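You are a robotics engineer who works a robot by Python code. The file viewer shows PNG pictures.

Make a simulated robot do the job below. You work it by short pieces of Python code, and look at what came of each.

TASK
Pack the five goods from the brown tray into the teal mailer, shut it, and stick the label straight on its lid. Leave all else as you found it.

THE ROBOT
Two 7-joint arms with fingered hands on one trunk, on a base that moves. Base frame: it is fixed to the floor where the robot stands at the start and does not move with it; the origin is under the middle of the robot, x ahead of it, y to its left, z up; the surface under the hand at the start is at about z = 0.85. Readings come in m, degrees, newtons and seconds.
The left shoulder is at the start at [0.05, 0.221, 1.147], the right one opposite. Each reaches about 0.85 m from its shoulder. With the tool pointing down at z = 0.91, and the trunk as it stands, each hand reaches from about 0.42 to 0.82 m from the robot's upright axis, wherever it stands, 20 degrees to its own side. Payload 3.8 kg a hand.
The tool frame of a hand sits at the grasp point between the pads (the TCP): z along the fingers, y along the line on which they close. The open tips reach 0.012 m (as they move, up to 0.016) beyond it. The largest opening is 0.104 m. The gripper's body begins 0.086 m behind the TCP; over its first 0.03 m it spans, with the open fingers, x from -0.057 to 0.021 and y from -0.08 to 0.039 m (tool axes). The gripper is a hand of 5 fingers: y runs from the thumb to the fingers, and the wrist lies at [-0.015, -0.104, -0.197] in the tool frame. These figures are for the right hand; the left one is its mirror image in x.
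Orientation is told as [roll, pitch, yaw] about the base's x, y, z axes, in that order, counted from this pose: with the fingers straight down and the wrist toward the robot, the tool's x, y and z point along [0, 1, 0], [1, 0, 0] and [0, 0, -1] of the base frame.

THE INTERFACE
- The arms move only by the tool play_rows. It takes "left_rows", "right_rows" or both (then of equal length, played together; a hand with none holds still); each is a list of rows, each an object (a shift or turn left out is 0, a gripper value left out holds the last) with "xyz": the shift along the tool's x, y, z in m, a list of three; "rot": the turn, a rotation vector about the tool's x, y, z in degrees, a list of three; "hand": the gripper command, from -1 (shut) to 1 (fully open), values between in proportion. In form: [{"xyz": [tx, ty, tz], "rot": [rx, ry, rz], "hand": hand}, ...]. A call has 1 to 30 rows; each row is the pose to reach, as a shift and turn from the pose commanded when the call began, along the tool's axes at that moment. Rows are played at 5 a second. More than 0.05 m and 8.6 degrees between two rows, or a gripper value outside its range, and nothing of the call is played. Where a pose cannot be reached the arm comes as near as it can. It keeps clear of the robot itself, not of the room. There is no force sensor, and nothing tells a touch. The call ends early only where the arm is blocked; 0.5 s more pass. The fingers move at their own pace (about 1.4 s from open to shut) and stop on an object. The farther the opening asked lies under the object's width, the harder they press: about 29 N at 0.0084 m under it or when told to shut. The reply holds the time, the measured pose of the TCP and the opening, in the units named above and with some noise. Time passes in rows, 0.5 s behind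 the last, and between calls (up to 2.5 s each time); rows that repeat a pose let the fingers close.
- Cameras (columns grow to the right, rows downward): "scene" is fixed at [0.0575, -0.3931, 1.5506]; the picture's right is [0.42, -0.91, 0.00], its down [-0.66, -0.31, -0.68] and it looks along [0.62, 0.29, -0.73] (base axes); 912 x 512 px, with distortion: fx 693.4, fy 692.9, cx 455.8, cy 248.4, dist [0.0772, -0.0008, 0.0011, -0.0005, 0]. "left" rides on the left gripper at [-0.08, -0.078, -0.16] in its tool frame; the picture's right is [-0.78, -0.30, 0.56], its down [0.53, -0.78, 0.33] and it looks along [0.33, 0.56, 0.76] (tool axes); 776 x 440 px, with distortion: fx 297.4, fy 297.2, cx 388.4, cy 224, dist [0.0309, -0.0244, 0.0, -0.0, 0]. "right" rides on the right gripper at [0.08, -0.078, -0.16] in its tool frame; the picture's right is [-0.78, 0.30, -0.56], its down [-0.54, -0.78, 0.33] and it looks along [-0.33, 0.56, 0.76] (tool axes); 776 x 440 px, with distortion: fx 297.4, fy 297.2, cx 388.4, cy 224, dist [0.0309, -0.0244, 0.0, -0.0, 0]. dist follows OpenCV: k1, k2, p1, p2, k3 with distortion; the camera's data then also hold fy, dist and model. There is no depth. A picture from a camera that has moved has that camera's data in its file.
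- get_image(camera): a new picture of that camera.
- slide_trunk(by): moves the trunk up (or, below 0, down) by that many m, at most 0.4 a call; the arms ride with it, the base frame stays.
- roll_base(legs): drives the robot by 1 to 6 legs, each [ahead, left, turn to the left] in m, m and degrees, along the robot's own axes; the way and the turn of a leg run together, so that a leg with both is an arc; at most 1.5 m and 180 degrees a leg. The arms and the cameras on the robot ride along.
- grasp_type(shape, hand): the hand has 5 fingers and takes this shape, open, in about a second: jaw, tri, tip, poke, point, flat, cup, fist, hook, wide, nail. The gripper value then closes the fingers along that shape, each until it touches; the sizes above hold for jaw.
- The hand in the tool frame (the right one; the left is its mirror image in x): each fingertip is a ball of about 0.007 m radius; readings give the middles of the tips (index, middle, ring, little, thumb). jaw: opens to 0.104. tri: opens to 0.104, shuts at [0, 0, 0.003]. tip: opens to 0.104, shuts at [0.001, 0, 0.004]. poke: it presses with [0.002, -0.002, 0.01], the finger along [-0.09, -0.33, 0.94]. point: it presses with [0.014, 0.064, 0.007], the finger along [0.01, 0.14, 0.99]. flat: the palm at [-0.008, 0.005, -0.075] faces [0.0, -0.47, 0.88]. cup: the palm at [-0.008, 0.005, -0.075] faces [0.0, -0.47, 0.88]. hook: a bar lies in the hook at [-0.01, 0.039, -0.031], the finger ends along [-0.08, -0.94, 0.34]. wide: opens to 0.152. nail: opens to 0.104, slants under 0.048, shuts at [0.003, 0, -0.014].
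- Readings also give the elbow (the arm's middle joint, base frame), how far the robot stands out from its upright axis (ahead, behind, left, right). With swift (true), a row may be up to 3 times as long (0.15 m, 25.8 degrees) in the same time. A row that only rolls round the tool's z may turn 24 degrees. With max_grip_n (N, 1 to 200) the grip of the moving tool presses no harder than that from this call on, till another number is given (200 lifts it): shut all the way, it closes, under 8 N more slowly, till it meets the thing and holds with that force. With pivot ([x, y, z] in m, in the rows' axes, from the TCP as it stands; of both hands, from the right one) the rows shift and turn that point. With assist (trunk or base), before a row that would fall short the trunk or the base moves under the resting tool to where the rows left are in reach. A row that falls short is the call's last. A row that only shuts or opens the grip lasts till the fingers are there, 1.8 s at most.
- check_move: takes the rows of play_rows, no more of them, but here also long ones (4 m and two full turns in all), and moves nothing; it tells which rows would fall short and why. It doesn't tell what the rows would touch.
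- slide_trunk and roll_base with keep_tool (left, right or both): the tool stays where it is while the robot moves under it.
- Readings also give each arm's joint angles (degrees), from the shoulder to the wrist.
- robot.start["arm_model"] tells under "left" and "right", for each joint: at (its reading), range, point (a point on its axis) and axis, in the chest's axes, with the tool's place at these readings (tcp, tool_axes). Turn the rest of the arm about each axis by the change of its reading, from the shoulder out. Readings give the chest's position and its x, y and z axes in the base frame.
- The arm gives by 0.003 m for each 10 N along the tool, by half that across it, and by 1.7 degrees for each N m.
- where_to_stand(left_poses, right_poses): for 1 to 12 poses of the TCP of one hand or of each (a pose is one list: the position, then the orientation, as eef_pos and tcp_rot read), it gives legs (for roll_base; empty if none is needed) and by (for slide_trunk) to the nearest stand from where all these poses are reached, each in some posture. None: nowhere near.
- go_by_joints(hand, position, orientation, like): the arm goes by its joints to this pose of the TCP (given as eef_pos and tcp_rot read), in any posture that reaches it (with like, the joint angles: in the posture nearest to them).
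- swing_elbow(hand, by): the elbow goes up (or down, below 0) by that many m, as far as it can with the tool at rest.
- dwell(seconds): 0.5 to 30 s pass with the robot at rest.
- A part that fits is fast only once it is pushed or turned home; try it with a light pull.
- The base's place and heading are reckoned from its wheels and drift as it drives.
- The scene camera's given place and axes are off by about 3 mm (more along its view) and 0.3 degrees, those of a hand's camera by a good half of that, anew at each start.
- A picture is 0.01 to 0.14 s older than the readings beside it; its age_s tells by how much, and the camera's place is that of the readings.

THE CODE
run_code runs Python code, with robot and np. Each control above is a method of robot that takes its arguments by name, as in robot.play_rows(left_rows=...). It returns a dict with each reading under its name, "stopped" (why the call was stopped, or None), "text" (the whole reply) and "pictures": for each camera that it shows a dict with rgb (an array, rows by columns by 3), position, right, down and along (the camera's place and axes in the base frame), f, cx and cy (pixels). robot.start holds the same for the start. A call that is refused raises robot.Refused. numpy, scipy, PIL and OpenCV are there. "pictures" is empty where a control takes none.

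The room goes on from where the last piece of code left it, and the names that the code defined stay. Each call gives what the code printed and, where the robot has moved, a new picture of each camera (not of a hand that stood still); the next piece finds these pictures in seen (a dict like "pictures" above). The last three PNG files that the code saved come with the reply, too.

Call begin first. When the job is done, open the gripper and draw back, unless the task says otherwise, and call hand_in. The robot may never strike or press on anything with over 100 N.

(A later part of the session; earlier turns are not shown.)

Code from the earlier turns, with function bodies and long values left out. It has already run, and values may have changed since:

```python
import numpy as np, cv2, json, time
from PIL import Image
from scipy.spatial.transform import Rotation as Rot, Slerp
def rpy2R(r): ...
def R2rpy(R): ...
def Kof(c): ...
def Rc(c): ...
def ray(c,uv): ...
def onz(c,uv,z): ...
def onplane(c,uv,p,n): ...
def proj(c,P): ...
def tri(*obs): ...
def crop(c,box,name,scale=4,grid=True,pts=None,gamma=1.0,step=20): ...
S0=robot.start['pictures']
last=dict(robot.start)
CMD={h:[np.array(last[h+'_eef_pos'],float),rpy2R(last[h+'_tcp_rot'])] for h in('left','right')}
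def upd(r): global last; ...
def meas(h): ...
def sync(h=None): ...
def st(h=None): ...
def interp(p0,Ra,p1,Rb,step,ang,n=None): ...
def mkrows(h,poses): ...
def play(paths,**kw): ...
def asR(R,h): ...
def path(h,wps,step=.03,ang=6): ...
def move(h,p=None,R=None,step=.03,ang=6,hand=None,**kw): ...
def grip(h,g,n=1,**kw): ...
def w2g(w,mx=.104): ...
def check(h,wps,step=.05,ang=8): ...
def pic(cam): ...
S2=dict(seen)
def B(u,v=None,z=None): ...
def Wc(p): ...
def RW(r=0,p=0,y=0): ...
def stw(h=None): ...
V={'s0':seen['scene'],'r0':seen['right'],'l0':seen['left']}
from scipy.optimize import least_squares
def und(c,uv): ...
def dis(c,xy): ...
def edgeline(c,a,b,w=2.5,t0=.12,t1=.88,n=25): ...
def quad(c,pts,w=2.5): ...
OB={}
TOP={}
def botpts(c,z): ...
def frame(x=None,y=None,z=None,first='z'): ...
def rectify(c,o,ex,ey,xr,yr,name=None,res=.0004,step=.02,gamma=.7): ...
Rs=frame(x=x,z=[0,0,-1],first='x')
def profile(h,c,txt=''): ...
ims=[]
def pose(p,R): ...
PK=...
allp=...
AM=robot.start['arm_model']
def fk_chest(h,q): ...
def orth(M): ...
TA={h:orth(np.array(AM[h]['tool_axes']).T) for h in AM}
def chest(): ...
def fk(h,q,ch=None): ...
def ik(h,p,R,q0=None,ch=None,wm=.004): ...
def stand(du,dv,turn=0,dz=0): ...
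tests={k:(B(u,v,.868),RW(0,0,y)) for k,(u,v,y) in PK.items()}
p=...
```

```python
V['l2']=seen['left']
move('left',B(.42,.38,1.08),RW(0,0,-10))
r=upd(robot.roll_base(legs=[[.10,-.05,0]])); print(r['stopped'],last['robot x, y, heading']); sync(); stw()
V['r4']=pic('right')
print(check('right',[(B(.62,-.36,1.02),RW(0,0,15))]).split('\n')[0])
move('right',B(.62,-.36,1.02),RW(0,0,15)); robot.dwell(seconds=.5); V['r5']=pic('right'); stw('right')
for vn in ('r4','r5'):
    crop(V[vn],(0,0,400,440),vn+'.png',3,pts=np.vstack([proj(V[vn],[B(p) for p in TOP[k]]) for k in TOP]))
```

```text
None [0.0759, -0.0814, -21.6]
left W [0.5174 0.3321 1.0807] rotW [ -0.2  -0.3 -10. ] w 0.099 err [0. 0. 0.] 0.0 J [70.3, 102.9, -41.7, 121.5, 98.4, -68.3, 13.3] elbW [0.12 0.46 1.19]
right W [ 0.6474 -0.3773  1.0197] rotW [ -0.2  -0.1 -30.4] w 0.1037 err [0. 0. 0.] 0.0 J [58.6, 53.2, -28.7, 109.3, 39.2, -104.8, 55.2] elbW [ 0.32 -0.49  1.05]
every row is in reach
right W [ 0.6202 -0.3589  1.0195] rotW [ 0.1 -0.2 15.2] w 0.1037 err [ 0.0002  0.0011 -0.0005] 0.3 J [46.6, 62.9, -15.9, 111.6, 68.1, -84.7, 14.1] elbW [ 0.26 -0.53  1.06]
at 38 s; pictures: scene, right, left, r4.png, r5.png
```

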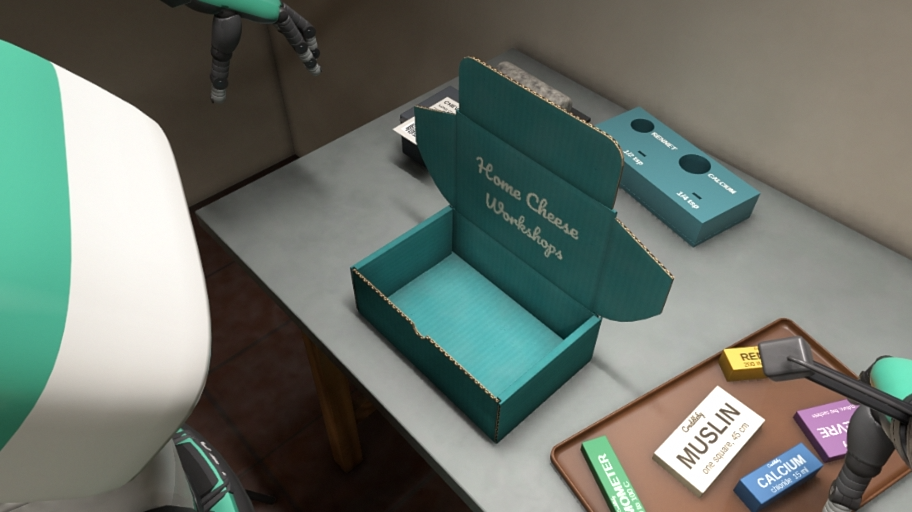

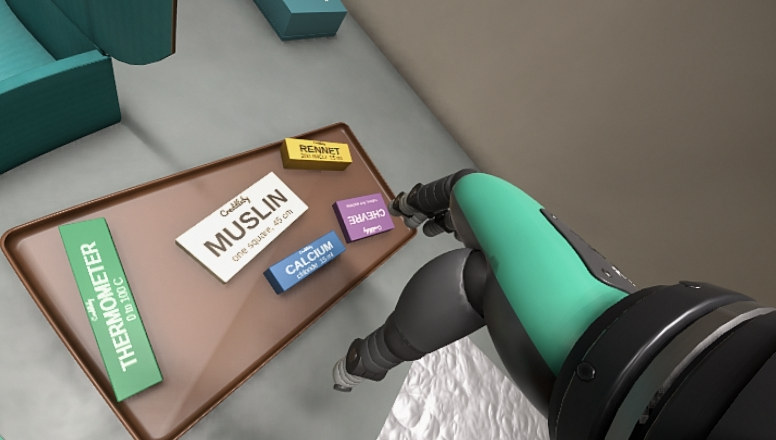

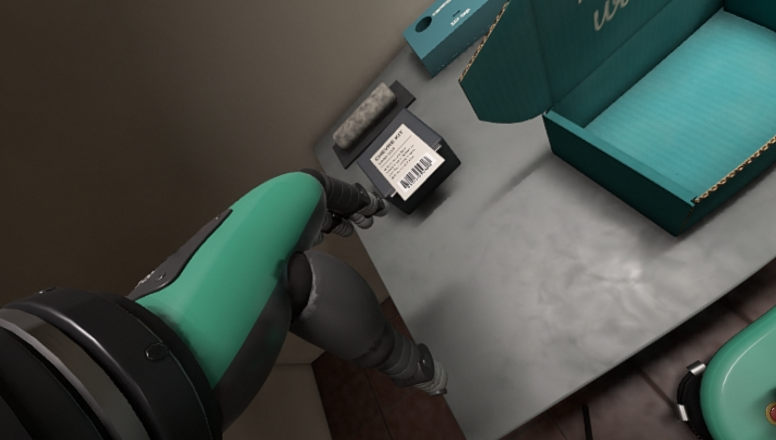

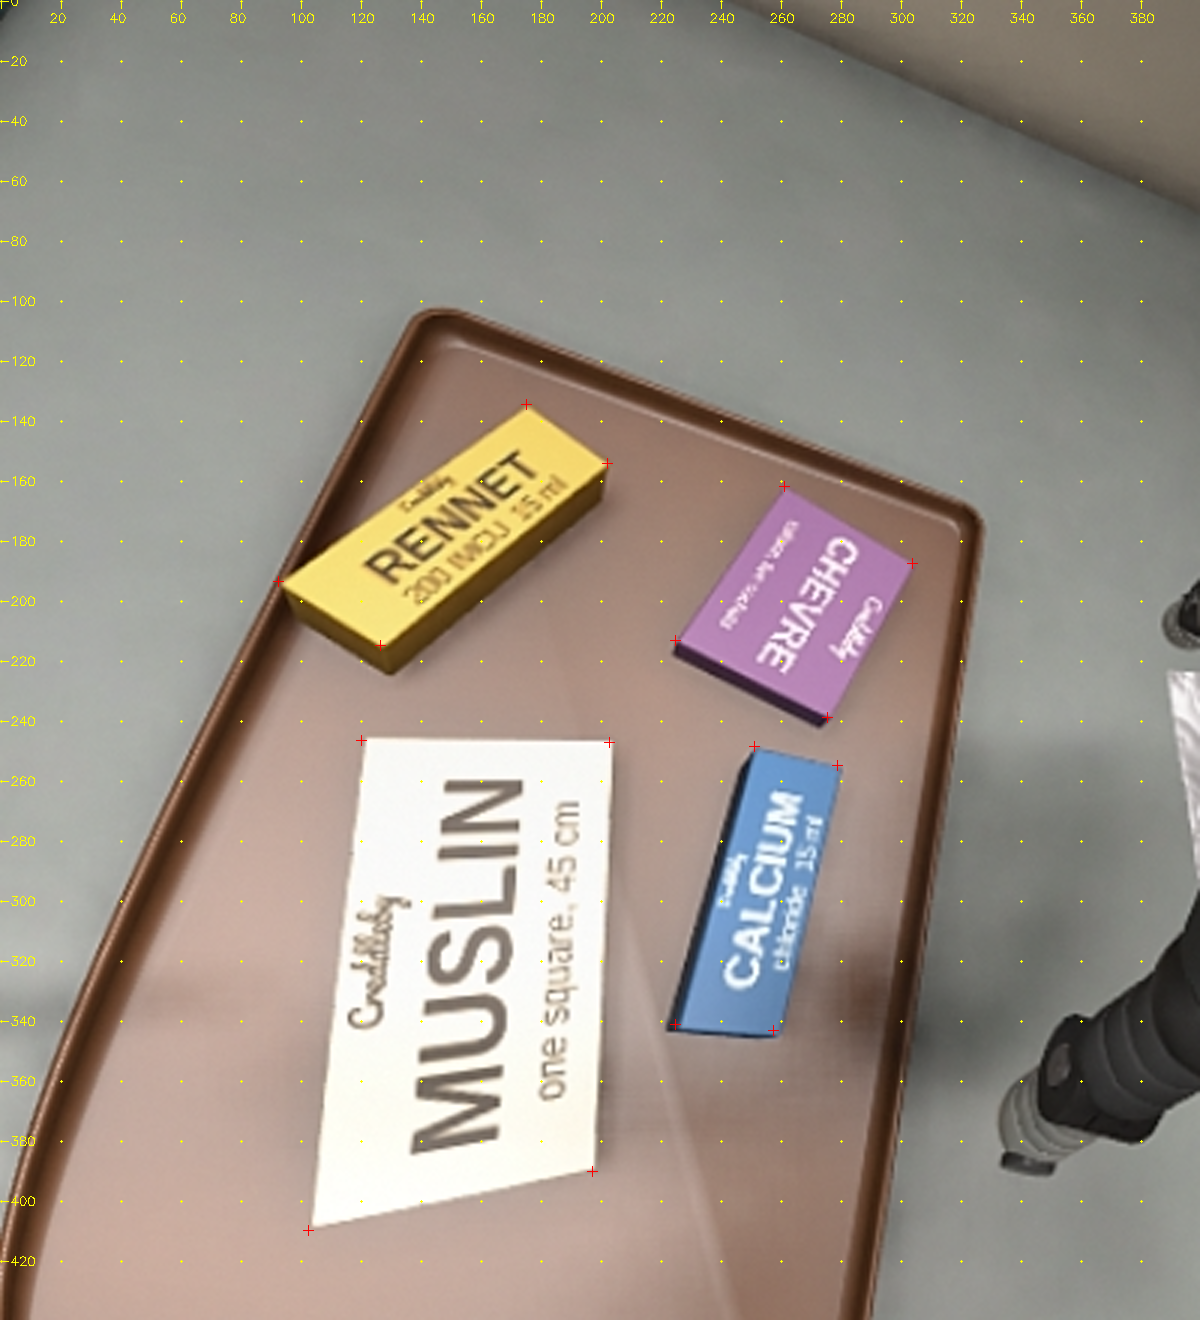

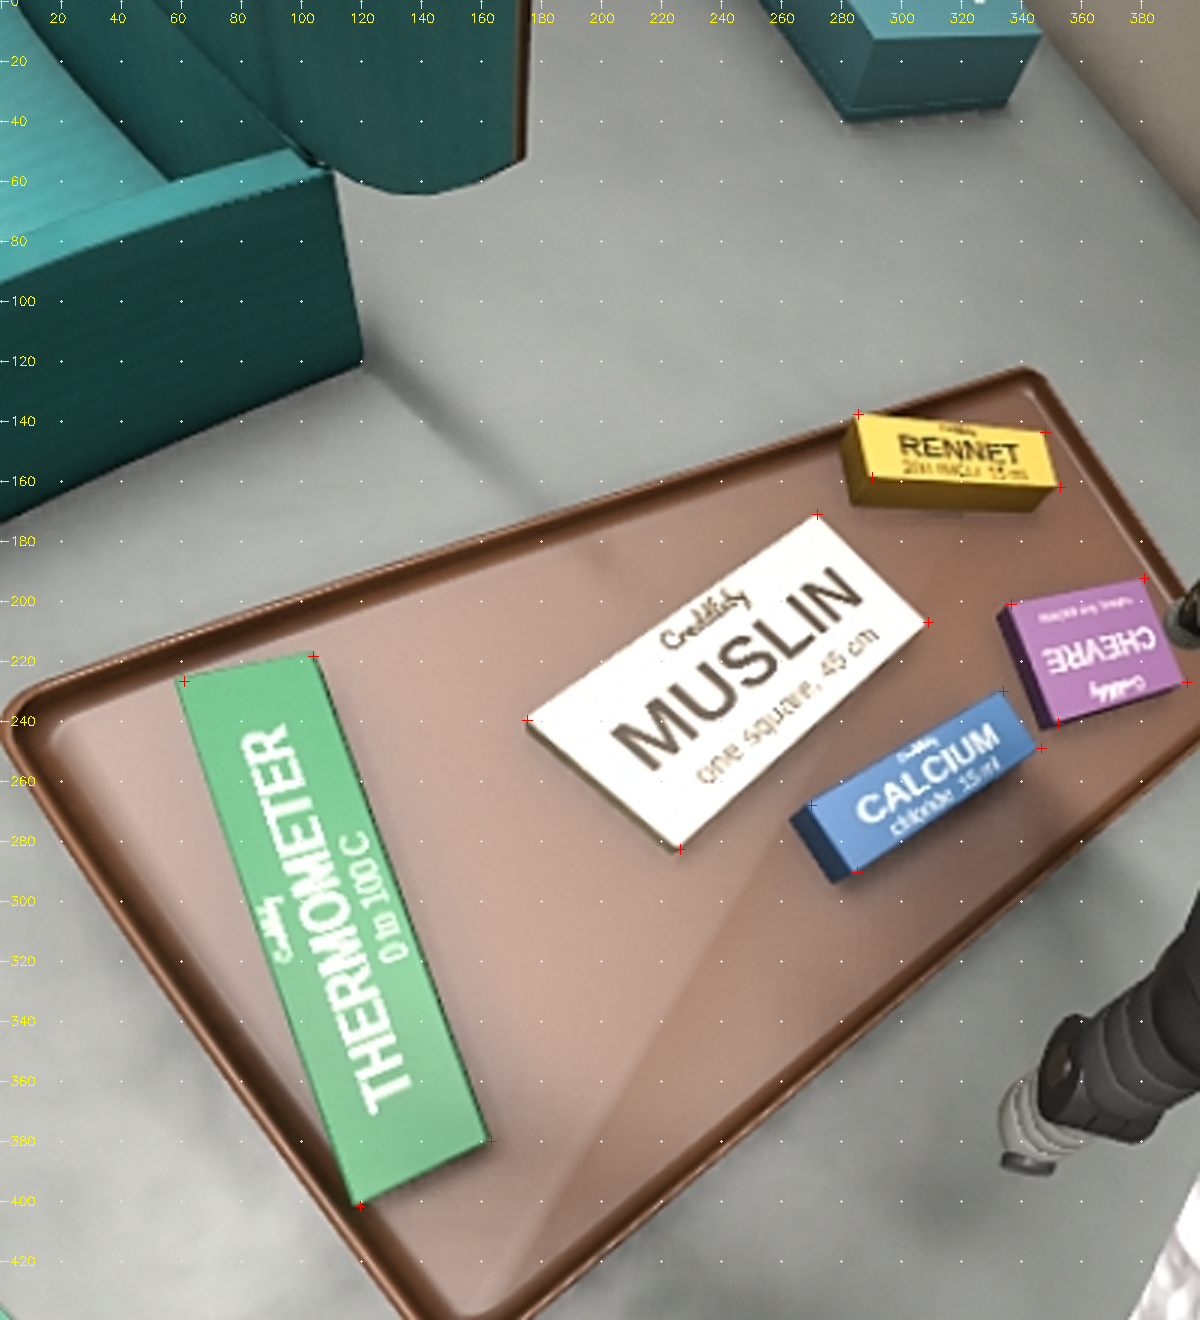

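```python
V['l3']=pic('left')
def go(h,p,R=None,**kw):
    ok=move(h,B(p) if p is not None else None,RW(*R) if (R is not None and np.shape(R)==(3,)) else R,**kw); return ok
for vn,p,R in [('r6',(.54,-.20,1.05),(0,0,50)),('r7',(.53,-.06,1.05),(0,0,25))]:
    t=check('right',[(B(p),RW(*R))]).split('\n')[0]; print(t)
    if t.startswith('every'):
        go('right',p,R); robot.dwell(seconds=.5); V[vn]=pic('right'); stw('right')
        crop(V[vn],(0,0,520,440),vn+'.png',3,gamma=.8)
```

```text
every row is in reach
right W [ 0.5399 -0.1974  1.0514] rotW [-0.1  0.  50.2] w 0.1037 err [-0.0001  0.0026  0.0014] 0.2 J [57.7, 49.7, -23.9, 123.5, 79.9, -93.4, 5.4] elbW [ 0.32 -0.49  1.04]
every row is in reach
right W [ 0.5285 -0.0595  1.0503] rotW [ 0.2  0.  24.9] w 0.1037 err [-0.0015  0.0005  0.0003] 0.2 J [76.5, 29.3, -50.8, 124.7, 55.7, -102.7, 50.6] elbW [ 0.4  -0.39  1.07]
at 43 s; pictures: scene, right, r6.png, r7.png
```

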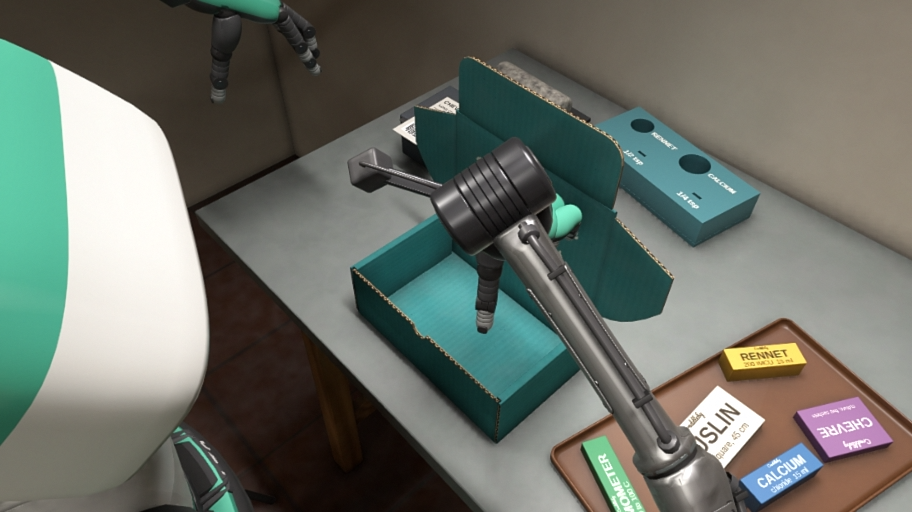

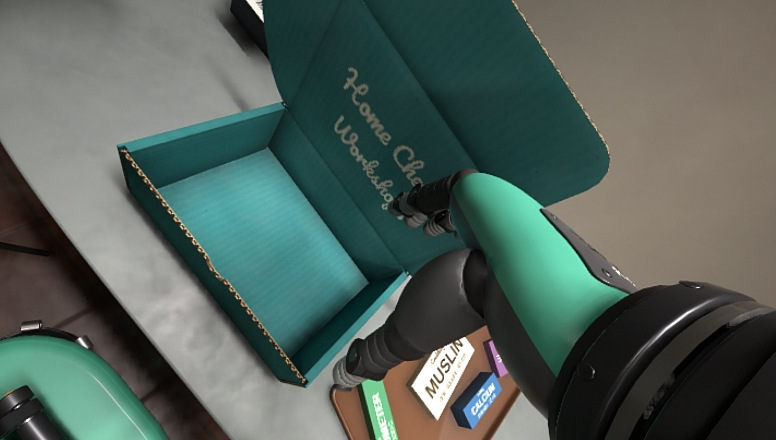

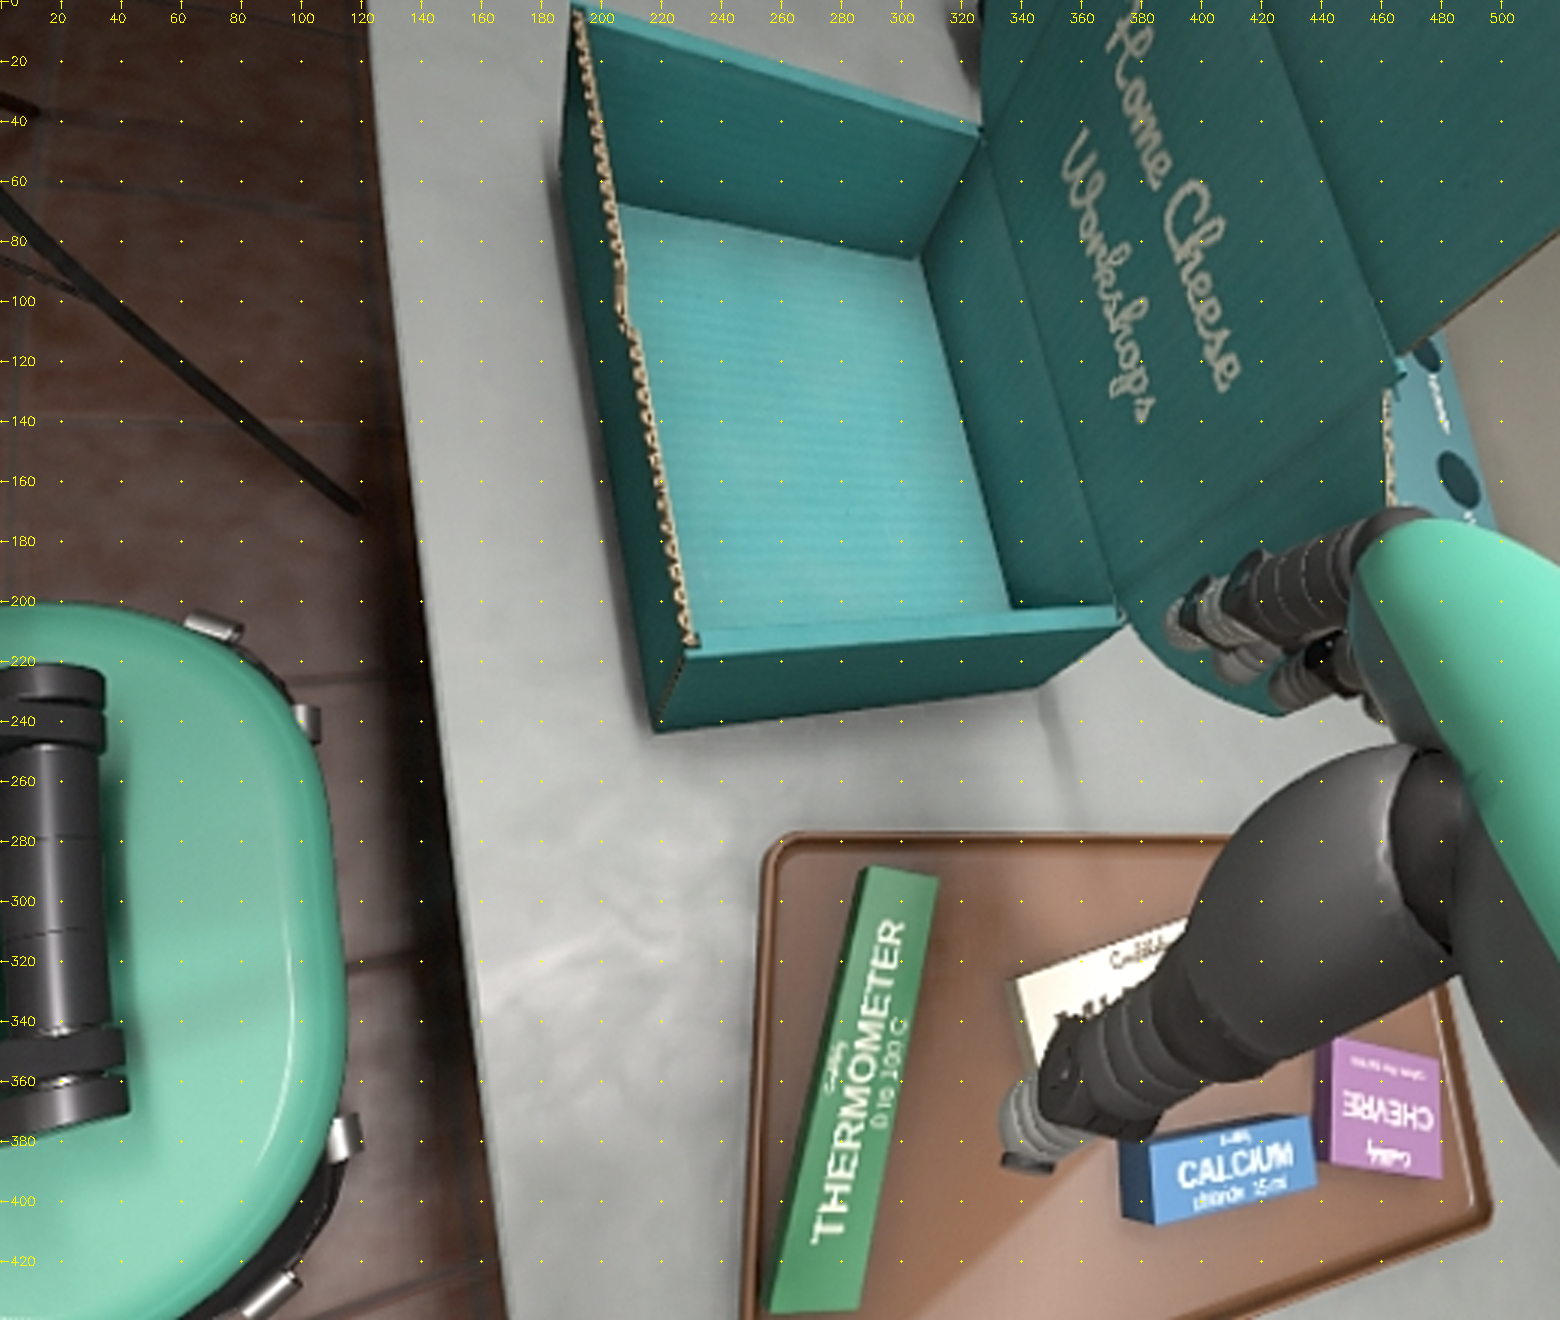

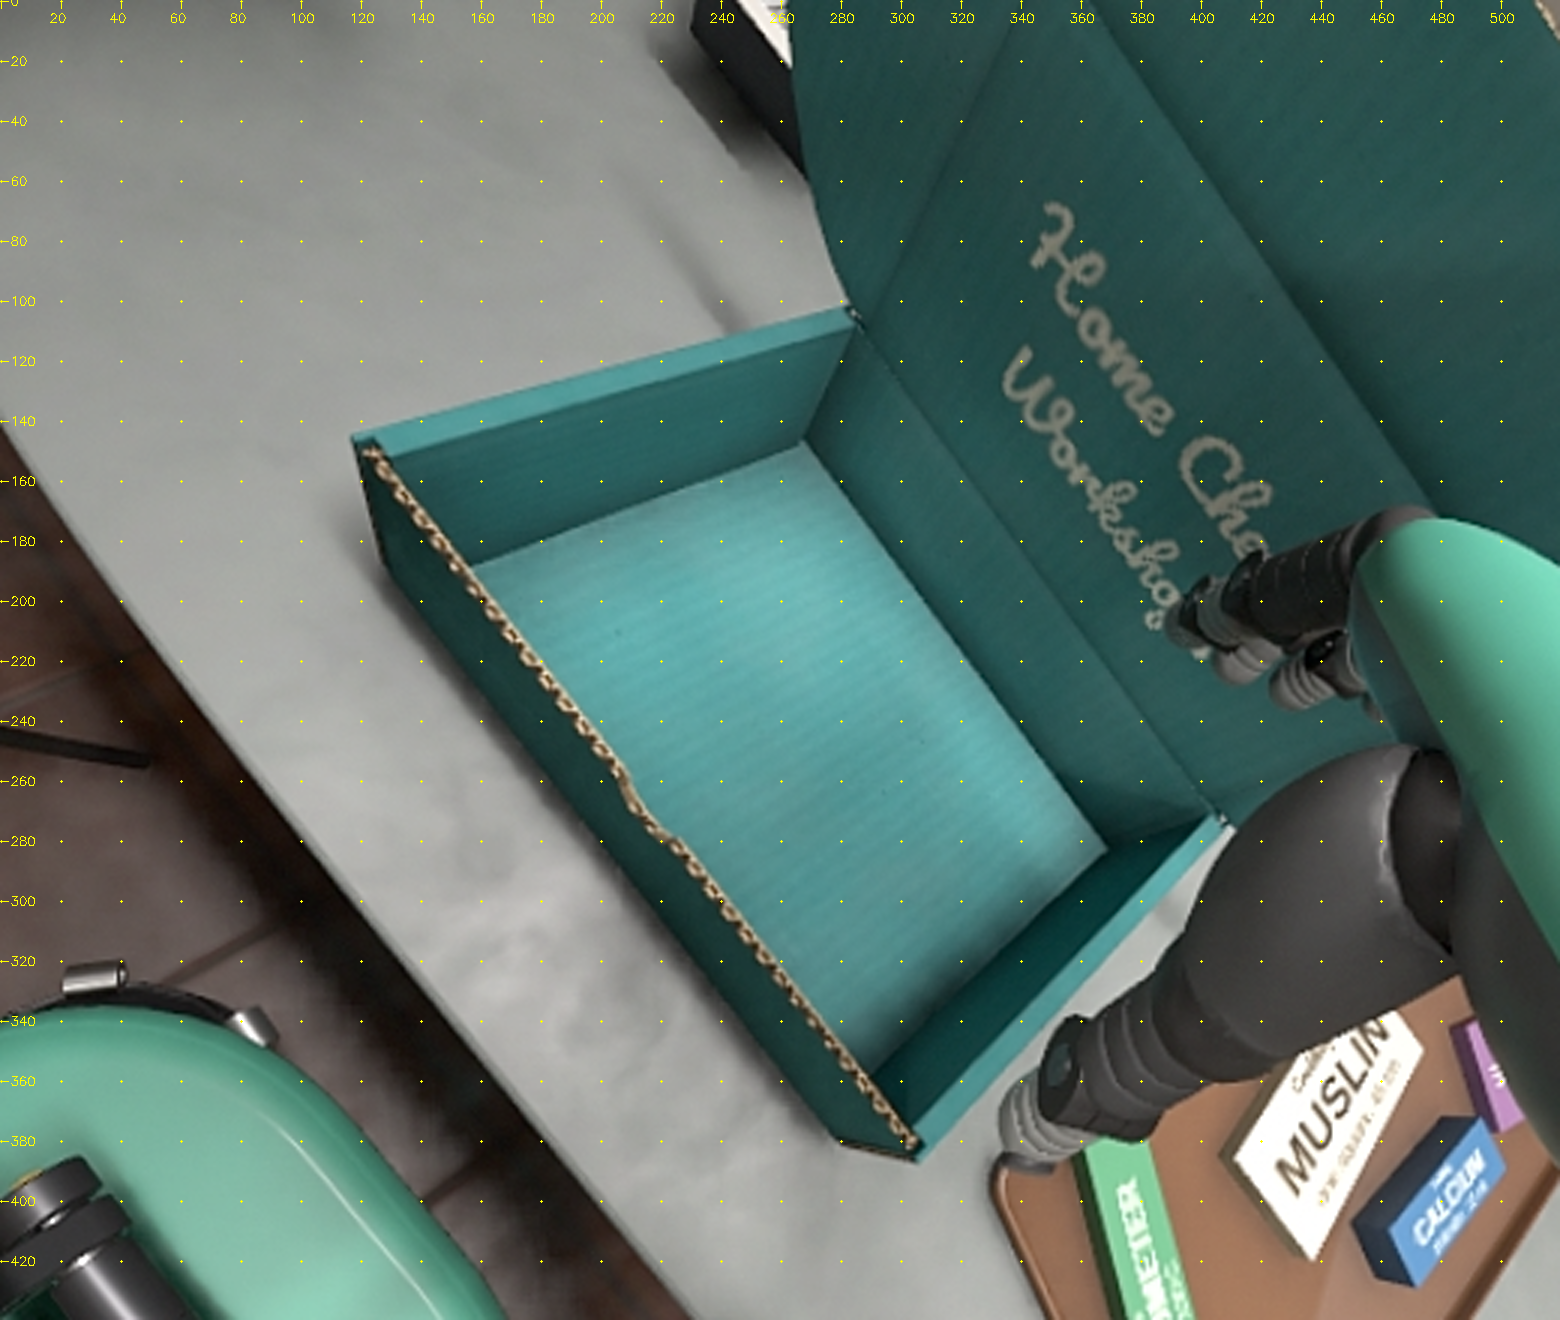

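```python
crop(V['l0'],(340,0,776,320),'a.png',3,gamma=.8)
crop(V['l1'],(60,0,600,300),'b.png',3,gamma=.8)
crop(V['l3'],(320,0,776,260),'c.png',3,gamma=.8)
```

```text
at 43 s; pictures: a.png, b.png, c.png
```

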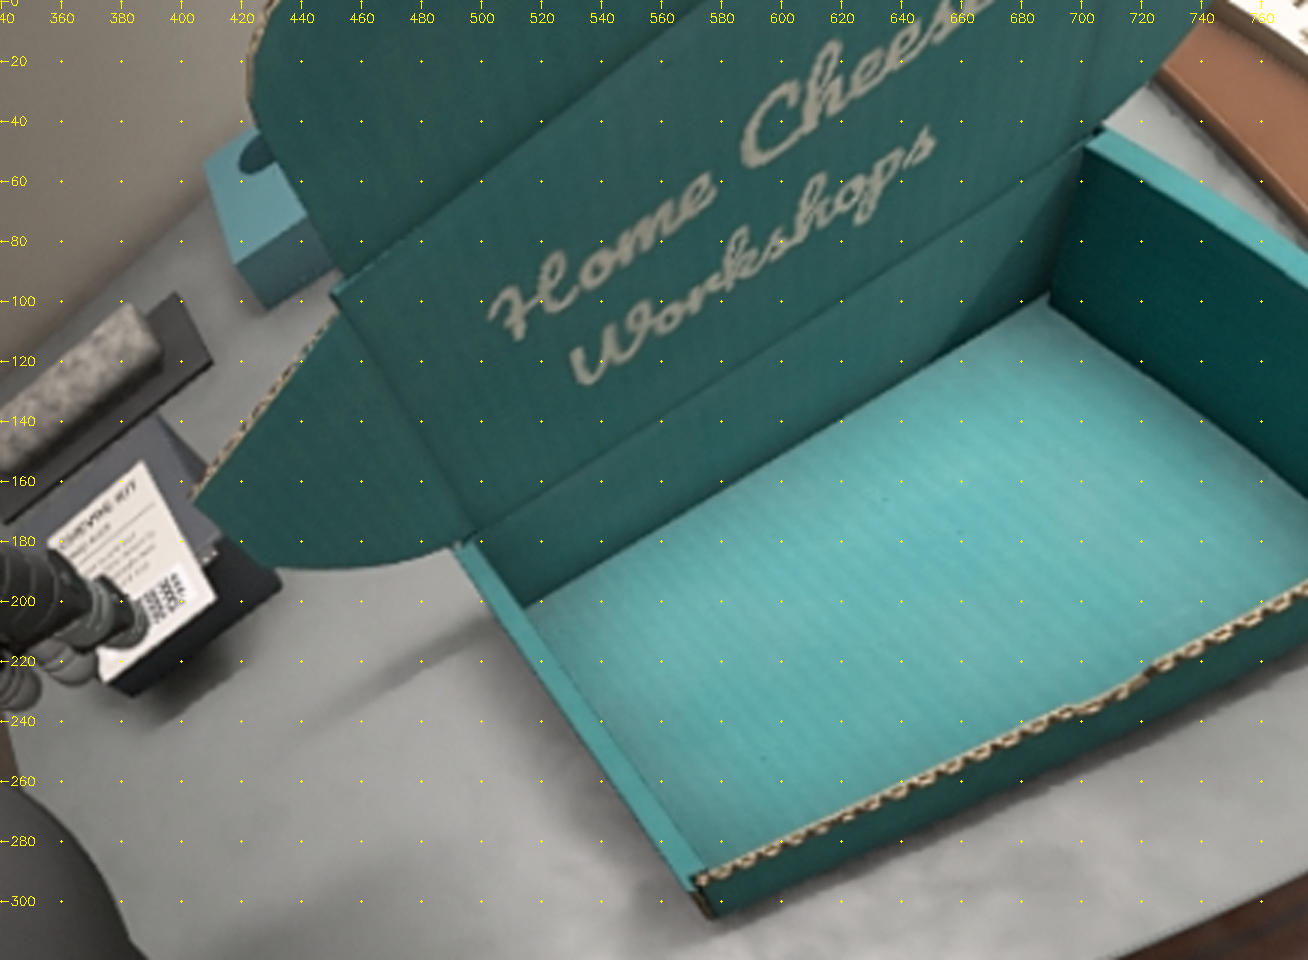

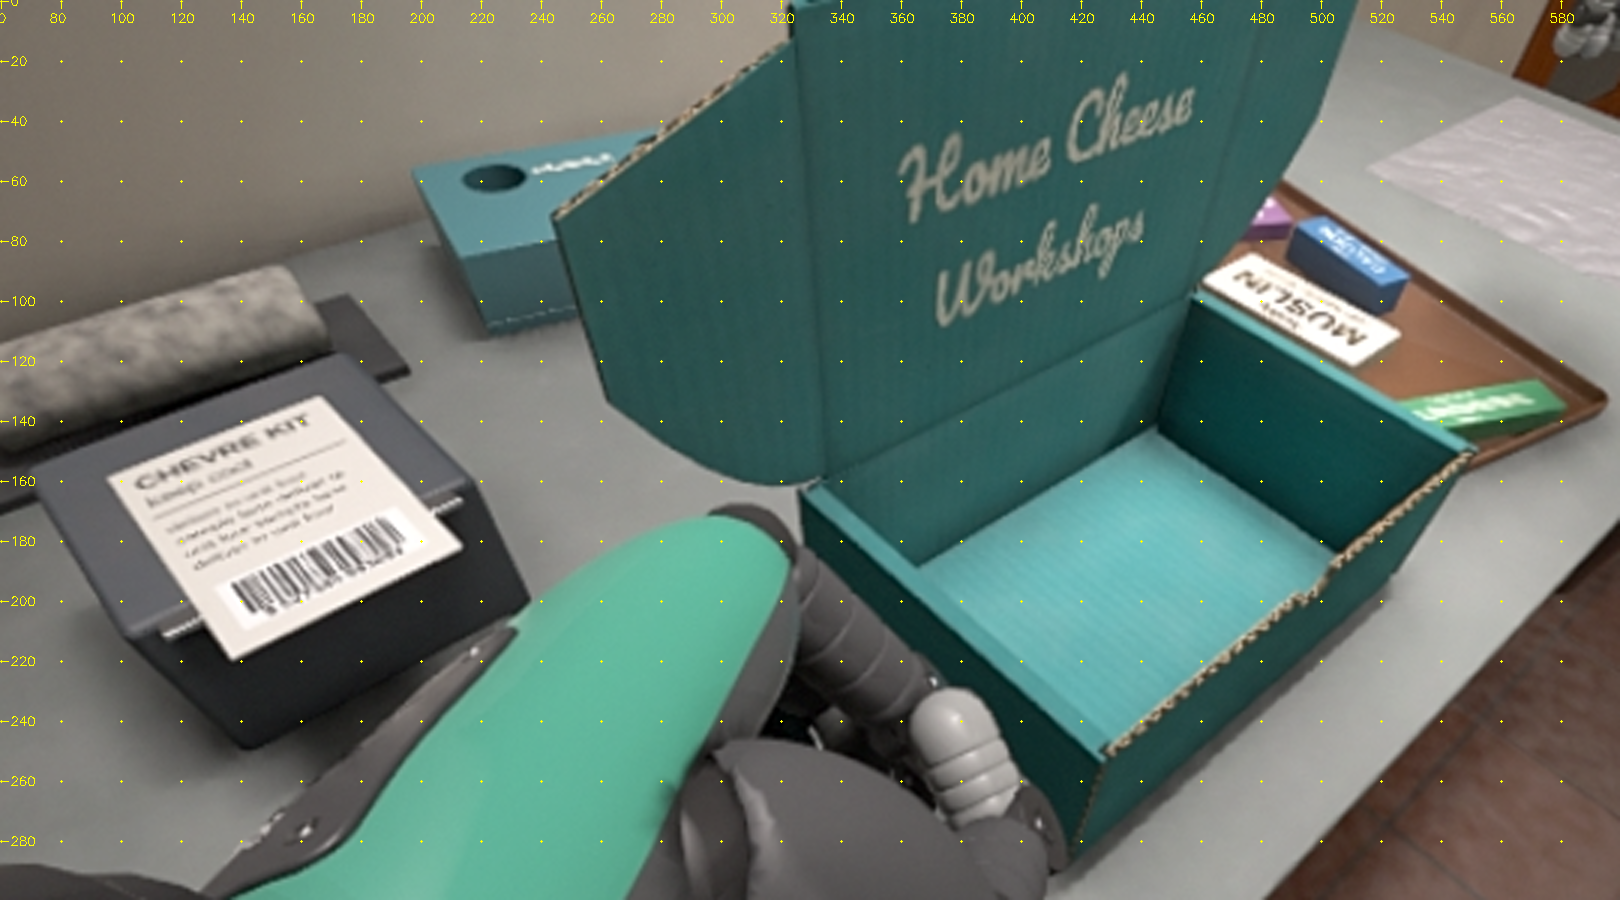

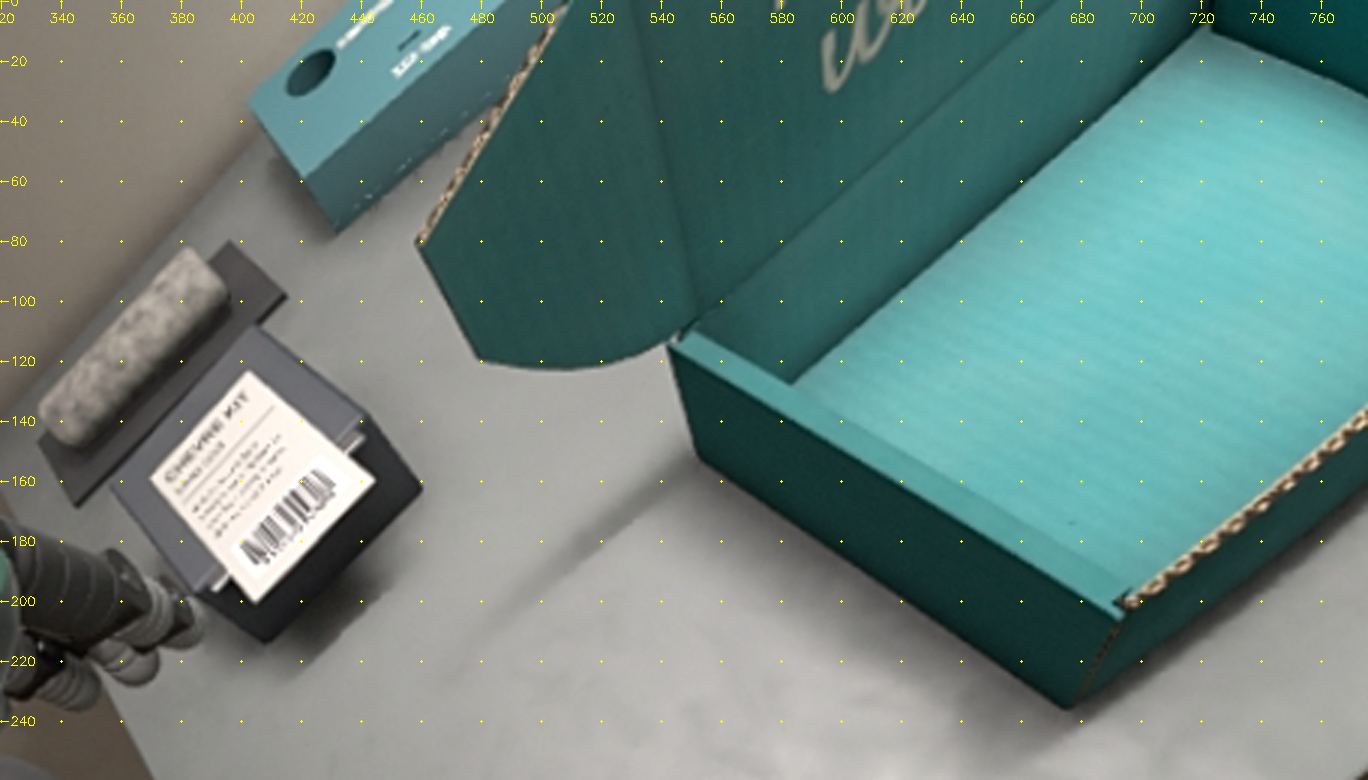

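```python
V['Ri']=S0['right'];V['Li']=S0['left'];V['Li2']=S2['left']
for vn in ('r4','r5','r6'):
    for k in TOP:
        if (vn,k) in [('r4','therm'),('r5','chevre'),('r6','muslin'),('r6','rennet'),('r6','chevre')]: continue
        p0=proj(V[vn],[B(p) for p in TOP[k]]); q=quad(V[vn],p0)
        if np.abs(q-p0).max()<4:
            for i in range(4): OB[(k,i)].append((vn,q[i]))
        else: print('skip',vn,k)
OB.update({
'FLt':[('s0',(350,267.5)),('Ri',(40,54)),('Li',(518,288)),('r7',(116.5,145.3)),('r6',(189.7,0.3)),('l0',(568.5,296.5)),('l1',(426.7,252.5)),('l3',(693,205.5))],
'FRt':[('s0',(499.5,403)),('Ri',(237,291)),('r7',(306,387)),('r6',(227.5,219)),('l1',(552,149.5))],
'FRb':[('s0',(496,443)),('Ri',(225,302)),('r7',(278,381)),('r6',(217.5,243.5))],
'FLb':[('s0',(358,311)),('Li',(542,304)),('l0',(576.5,306)),('l3',(676.5,236))],
'BLt':[('s0',(450,205)),('Ri',(217,28)),('Li',(491,98)),('r7',(281.5,101.5)),('r6',(325.7,41)),('l0',(491.5,182.5)),('l1',(325.5,163.5)),('l3',(541.7,114.5))],
'BRt':[('s0',(600.5,318.5)),('Ri',(354.5,203.5)),('r6',(373.5,208)),('r5',(111,57.5)),('l0',(707,42))],
'BRb':[('s0',(591.5,358)),('r6',(346,228.5)),('r5',(120.5,120.5))],
'BLf':[('s0',(451.7,251.5)),('Ri',(212,84)),('Li',(523,146.5)),('r7',(267.3,146.5)),('r6',(305.7,86))],
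'BRf':[('r7',(368.3,283)),('l0',(689,99.5)),('l1',(445,142.5)),('l3',(723,9.5))],
'lidR':[('s0',(616.5,212)),('Ri',(434.5,119)),('r6',(468.5,124.5))],
'lidL':[('s0',(455.7,109.5)),('l0',(449.7,96.5)),('l1',(322.3,1.5))],
'wL1':[('s0',(413.7,106)),('Li',(338,18)),('l0',(403,165.5)),('l1',(244,72.5)),('l3',(458.5,81))],
'wL2':[('Li',(385,77)),('l0',(428,187.5)),('l1',(262,133.5)),('l3',(479,120))],
'wR2':[('s0',(661,313)),('r5',(173.5,52.5)),('r6',(425.5,238.5))],
'insBL':[('s0',(638.5,106)),('l0',(407.5,54.5)),('l1',(197,56.5)),('l3',(402,34))],
'insFLb':[('l0',(427.5,103)),('l1',(222,111)),('l3',(431.5,76.5))],
'insFRb':[('s0',(694,246)),('r5',(282.5,40))],
'insFRt':[('s0',(701.5,222.5)),('r5',(290.5,12.5))],
})
for vn,p in {'l1':[(95.5,158.5),(166,131.5),(213.5,182),(137,219.5)],'l3':[(369.5,159.5),(402.5,123),(444.5,160),(404.5,200.5)],'l2':[(338,148),(368,114),(401,149),(365,185)],'Li2':[(497,28),(551,4),(574,54),(514,83)]}.items():
    q=quad(V[vn],p); print(vn,np.abs(q-p).max())
    for i in range(4): OB.setdefault(('label',i),[]).append((vn,q[i]))
OB[('label',3)]+=[('s0',(392.3,128.7)),('Li',(341.5,132))]; OB[('label',0)]+=[('s0',(446.7,96))]; OB[('label',1)]+=[('l0',(387,153))]; OB[('label',2)]+=[('l0',(411.5,198.5))]
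STAND={vn:(0 if vn in('Ri','Li','Li2') else 2 if vn in('r4','r5','r6','r7','l3') else 1) for vn in V}
def camtype(vn): return {'s':'scene','r':'right','l':'left'}[vn[0].lower()]
def adj(c,m,so=None,pv=None):
    R=Rc(c); p=np.array(c['position'],float)
    p=p+R@m[:3]; R=R@cv2.Rodrigues(np.array(m[3:],float))[0]
    if pv is not None: p=p+pv[:3]; R=cv2.Rodrigues(np.array(pv[3:]))[0]@R
    if so is not None:
        Q=cv2.Rodrigues(np.array([0,0,so[2]]))[0]; p=Q@p+[so[0],so[1],0]; R=Q@R
    d=dict(c); d.update(position=p,right=R[:,0],down=R[:,1],along=R[:,2]); return d
def bundle(OB,ref):
    keys=list(OB); vns=sorted({vn for o in OB.values() for vn,_ in o}); hv=[v for v in vns if camtype(v)!='scene']; sts=sorted({STAND[v] for v in hv}-{ref})
    X0=np.array([tri(*[(V[vn],uv) for vn,uv in OB[k]])[0] for k in keys])
    byv={vn:[(i,uv) for i,k in enumerate(keys) for v2,uv in OB[k] if v2==vn] for vn in vns}
    def unpack(x):
        M=dict(zip(['scene','right','left'],x[:18].reshape(3,6))); n=18+3*len(sts); SO=dict(zip(sts,x[18:n].reshape(-1,3))); PV=dict(zip(hv,x[n:n+6*len(hv)].reshape(-1,6))); return M,SO,PV,x[n+6*len(hv):].reshape(-1,3)
    def f(x,rep=False):
        M,SO,PV,X=unpack(x); res=[]
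        for vn in vns:
            t=camtype(vn); c=adj(V[vn],M[t],SO.get(STAND[vn]) if t!='scene' else None,PV.get(vn))
            e=proj(c,X[[i for i,_ in byv[vn]]]).reshape(-1,2)-np.array([uv for _,uv in byv[vn]]); res.append(e.ravel()/.5)
            if rep: print(vn,len(e),np.sqrt((e**2).mean()).round(2),[(keys[byv[vn][j][0]],e[j].round(1)) for j in range(len(e)) if np.abs(e[j]).max()>1.3])
        d=np.radians(1)
        res+=[M['scene']/np.r_[.005,.005,.007,.4*d,.4*d,.4*d],M['right']/np.r_[.0012,.0012,.002,.15*d,.15*d,.15*d],M['left']/np.r_[.0012,.0012,.002,.15*d,.15*d,.15*d]]
        res+=[s/np.r_[.003,.003,.3*d] for s in SO.values()]+[p/np.r_[.0006,.0006,.0006,.12*d,.12*d,.12*d] for p in PV.values()]
        return np.concatenate(res)
    r=least_squares(f,np.r_[np.zeros(18+3*len(sts)+6*len(hv)),X0.ravel()],loss='soft_l1',f_scale=2,x_scale=.001,max_nfev=25)
    f(r.x,True); M,SO,PV,X=unpack(r.x); return M,SO,dict(zip(keys,X))
t=time.time(); MNT,SO,LM=bundle(OB,2); print(time.time()-t)
for k,m in MNT.items(): print(k,m[:3],np.degrees(m[3:]))
print(SO)
for k,p in LM.items(): print(k,Wc(p))
```

```text
skip r5 therm
l1 0.4185494486860648
l3 0.55997283151396
l2 2.4274410910296353
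Li2 2.9161551532973533
Li 7 0.34 []
Li2 4 0.03 []
Ri 7 0.32 []
l0 12 0.46 [('wL2', array([-1.4,  0.2]))]
l1 13 0.25 []
l2 4 0.2 []
l3 12 0.32 []
r1 19 0.15 []
r2 12 0.17 []
r3 20 0.2 []
r4 16 0.36 [(('calcium', 2), array([ 1.1, -1.4]))]
r5 17 0.28 []
r6 17 0.32 []
r7 6 0.39 []
s0 31 0.32 []
13.08965516090393
scene [0.0019 0.0006 0.0017] [-0.0495 -0.2493 -0.3255]
right [ 0.0014  0.0002 -0.0031] [-0.0858  0.0283  0.1998]
left [ 0.0003 -0.      0.0014] [-0.0375 -0.1198 -0.0622]
{0: array([ 0.0004, -0.001 ,  0.0062]), 1: array([-0.0004,  0.0009,  0.    ])}
('rennet', 0) [ 0.7463 -0.2084  0.8797]
('rennet', 1) [ 0.8144 -0.2578  0.8801]
('rennet', 2) [ 0.7988 -0.2802  0.8796]
('rennet', 3) [ 0.7303 -0.231   0.8794]
('muslin', 0) [ 0.7079 -0.2287  0.8685]
('muslin', 1) [ 0.7083 -0.2862  0.8684]
('muslin', 2) [ 0.5892 -0.2874  0.8678]
('muslin', 3) [ 0.5884 -0.2299  0.8682]
('calcium', 0) [ 0.7037 -0.3247  0.8795]
('calcium', 1) [ 0.6984 -0.3508  0.8778]
('calcium', 2) [ 0.6161 -0.3312  0.8779]
('calcium', 3) [ 0.6221 -0.3051  0.8787]
('chevre', 0) [ 0.7429 -0.3031  0.868 ]
('chevre', 1) [ 0.8086 -0.3369  0.8682]
('chevre', 2) [ 0.7844 -0.3848  0.8675]
('chevre', 3) [ 0.7187 -0.351   0.8668]
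('therm', 0) [ 0.5407 -0.1734  0.8712]
('therm', 1) [ 0.5652 -0.1842  0.8699]
('therm', 2) [ 0.5081 -0.3102  0.8708]
('therm', 3) [ 0.4836 -0.2994  0.87  ]
FLt [0.4792 0.1398 0.9354]
FRt [ 0.4795 -0.1079  0.9351]
FRb [ 0.4799 -0.1072  0.854 ]
FLb [0.4793 0.1387 0.8536]
BLt [0.6383 0.1404 0.9349]
BRt [ 0.6397 -0.1074  0.9333]
BRb [ 0.6383 -0.1084  0.8569]
BLf [0.6347 0.131  0.8565]
BRf [ 0.6342 -0.0979  0.8551]
lidR [ 0.6391 -0.0961  1.0894]
lidL [0.6375 0.1284 1.0893]
wL1 [0.6371 0.2016 1.056 ]
wL2 [0.6372 0.2018 1.0025]
wR2 [ 0.6391 -0.1687  1.0024]
insBL [1.0342 0.1343 0.8993]
insFLb [0.9262 0.1546 0.8572]
insFRb [ 0.8875 -0.0822  0.8522]
insFRt [ 0.8859 -0.0812  0.8977]
('label', 0) [0.8041 0.3292 0.9274]
('label', 1) [0.8084 0.2534 0.927 ]
('label', 2) [0.6959 0.2472 0.9254]
('label', 3) [0.6911 0.3234 0.9259]
at 43 s; pictures: none, as the robot has not moved
```

```python
def cal(c,t): return adj(c,MNT[t])
def pic(cam): return cal(robot.get_image(camera=cam)['pictures'][cam],cam)
def cs(cam): return cal(seen[cam],cam)
for k in TOP: TOP[k]=np.array([Wc(LM[(k,i)]) for i in range(4)])
def fine(h,p=None,R=None,tol=.0008,n=2):
    "in free air only: correct the rest error"
    p=B(p) if p is not None else CMD[h][0].copy(); R=(RW(*R) if np.shape(R)==(3,) else R) if R is not None else CMD[h][1].copy()
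    for i in range(n):
        upd(robot.dwell(seconds=.5)); m=meas(h)
        if np.linalg.norm(m[0]-p)<tol and Rot.from_matrix(m[1].T@R).magnitude()<np.radians(.5): CMD[h]=[p,R]; return
        sync(h); move(h,p,R)
def tipsW(h):
    p,R=meas(h); return Wc(p+np.array(last[h+'_fingertips'])@R.T)
def graspPose(k,yaw,xoff=-.003):
    c=TOP[k].mean(0); R=RW(0,0,yaw); return c-Wc(R[:,0])*xoff
go('right',(.53,-.25,1.03),(0,0,55))
g=graspPose('chevre',63,-.004); print(g)
go('right',(.66,-.33,1.0),(0,0,63)); go('right',(g[0],g[1],.93),(0,0,63),hand=w2g(.076)); fine('right'); stw('right')
go('right',(g[0],g[1],.888),step=.015); stw('right'); print(tipsW('right'))
```

```text
[ 0.7601 -0.3421  0.8676]
right W [ 0.7605 -0.342   0.9309] rotW [ 0.   0.  62.9] w 0.0757 err [0.0004 0.0001 0.0009] 0.1 J [77.7, 32.1, -37.4, 42.3, 80.4, -85.3, -62.9] elbW [ 0.4  -0.41  1.08]
right W [ 0.7592 -0.3417  0.8895] rotW [ 0.1  0.  62.9] w 0.0757 err [-0.0009  0.0005  0.0015] 0.1 J [74.0, 31.3, -36.9, 41.0, 80.1, -82.0, -65.8] elbW [ 0.4  -0.41  1.06]
[[ 0.7747 -0.2993  0.886 ]
 [ 0.7894 -0.3067  0.8854]
 [ 0.8043 -0.3129  0.89  ]
 [ 0.8184 -0.3185  0.9034]
 [ 0.739  -0.383   0.8865]]
at 50 s; pictures: scene, right
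```

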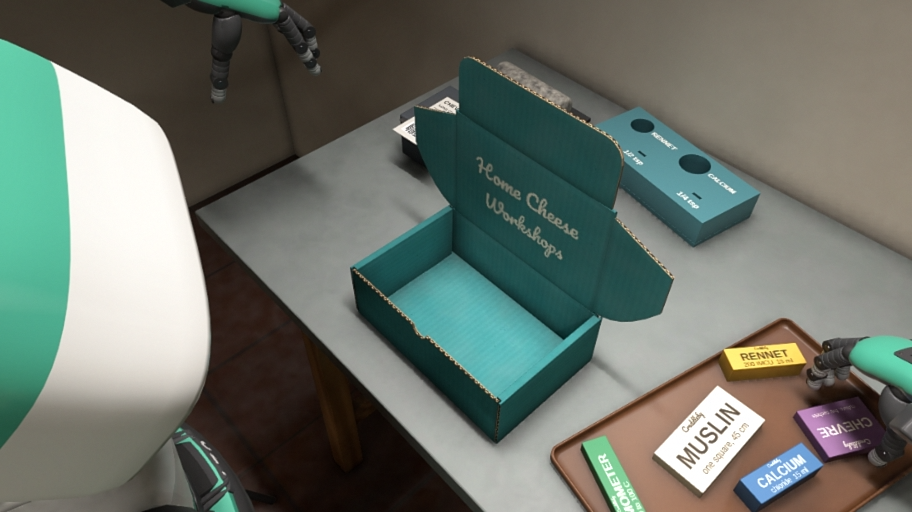

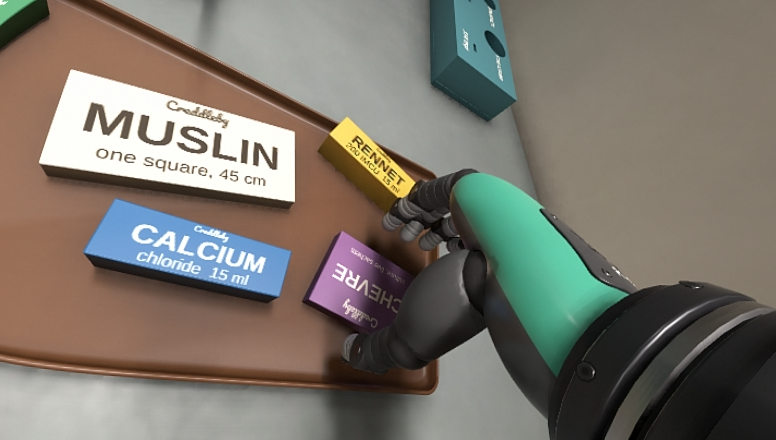

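```python
c=cs('right')
print('rim',Wc(onz(c,(345,384),.865)),Wc(onz(c,(200,376),.865)),'floor edge',Wc(onz(c,(200,366),.856)))
print('corners px',proj(c,[B(p) for p in TOP['chevre']]))
go('right',(g[0],g[1],.8675),step=.008,hand=w2g(.072)); stw('right')
grip('right',-1,max_grip_n=8); stw('right'); print(tipsW('right'))
```

```text
rim [ 0.7427 -0.403   0.865 ] [ 0.6657 -0.3872  0.865 ] floor edge [ 0.6659 -0.383   0.856 ]
corners px [[341.2643 228.6234]
 [417.7    277.1647]
 [399.2826 344.5867]
 [307.9257 297.3156]]
right W [ 0.7608 -0.3414  0.8692] rotW [ 0.1  0.  62.9] w 0.0716 err [0.0007 0.0008 0.0017] 0.1 J [73.0, 30.3, -36.8, 38.6, 79.9, -80.2, -68.0] elbW [ 0.4  -0.4   1.06]
right W [ 0.7609 -0.3409  0.8675] rotW [ 0.   0.1 62.9] w 0.0513 err [0.0008 0.0013 0.    ] 0.1 J [73.0, 30.2, -36.8, 38.5, 79.8, -80.2, -68.1] elbW [ 0.4  -0.4   1.06]
[[ 0.7706 -0.3096  0.8631]
 [ 0.7845 -0.3174  0.8632]
 [ 0.8    -0.3246  0.8677]
 [ 0.812  -0.3351  0.8796]
 [ 0.7447 -0.3723  0.8651]]
at 53 s; pictures: scene, right
```

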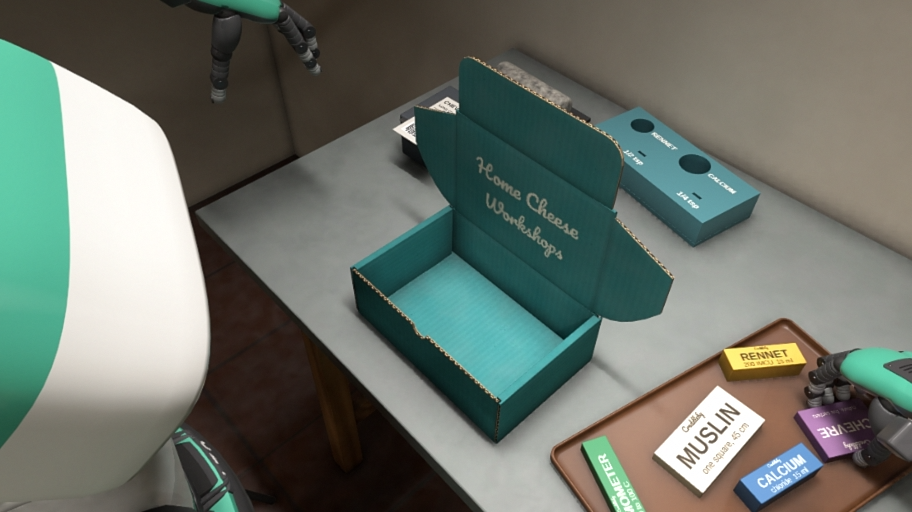

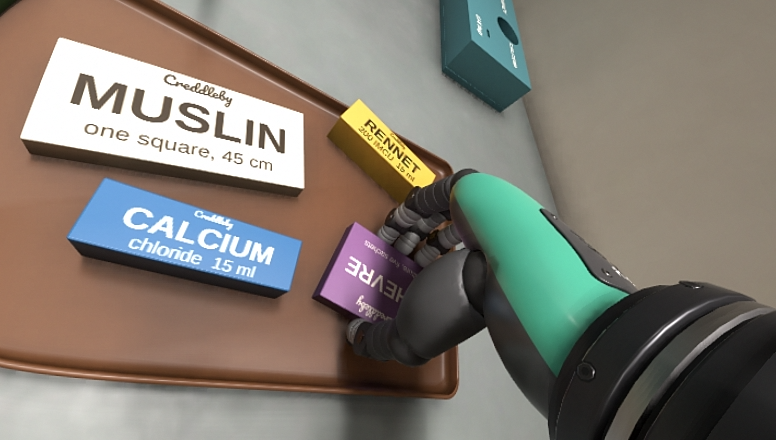

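```python
go('right',(g[0],g[1],.90),step=.008); stw('right')
go('right',(g[0]-.03,g[1]+.01,.95),step=.02); stw('right')
```

```text
right W [ 0.7598 -0.3406  0.8995] rotW [ 0.   0.1 62.9] w 0.0487 err [-0.0003  0.0016 -0.0005] 0.1 J [74.4, 31.6, -36.2, 42.2, 79.5, -83.1, -64.7] elbW [ 0.4  -0.41  1.06]
right W [ 0.73   -0.3342  0.9494] rotW [ 0.   0.  62.9] w 0.0488 err [-0.0001 -0.002  -0.0006] 0.1 J [71.8, 39.1, -36.3, 59.6, 83.3, -86.5, -53.7] elbW [ 0.38 -0.44  1.06]
at 55 s; pictures: scene, right
```

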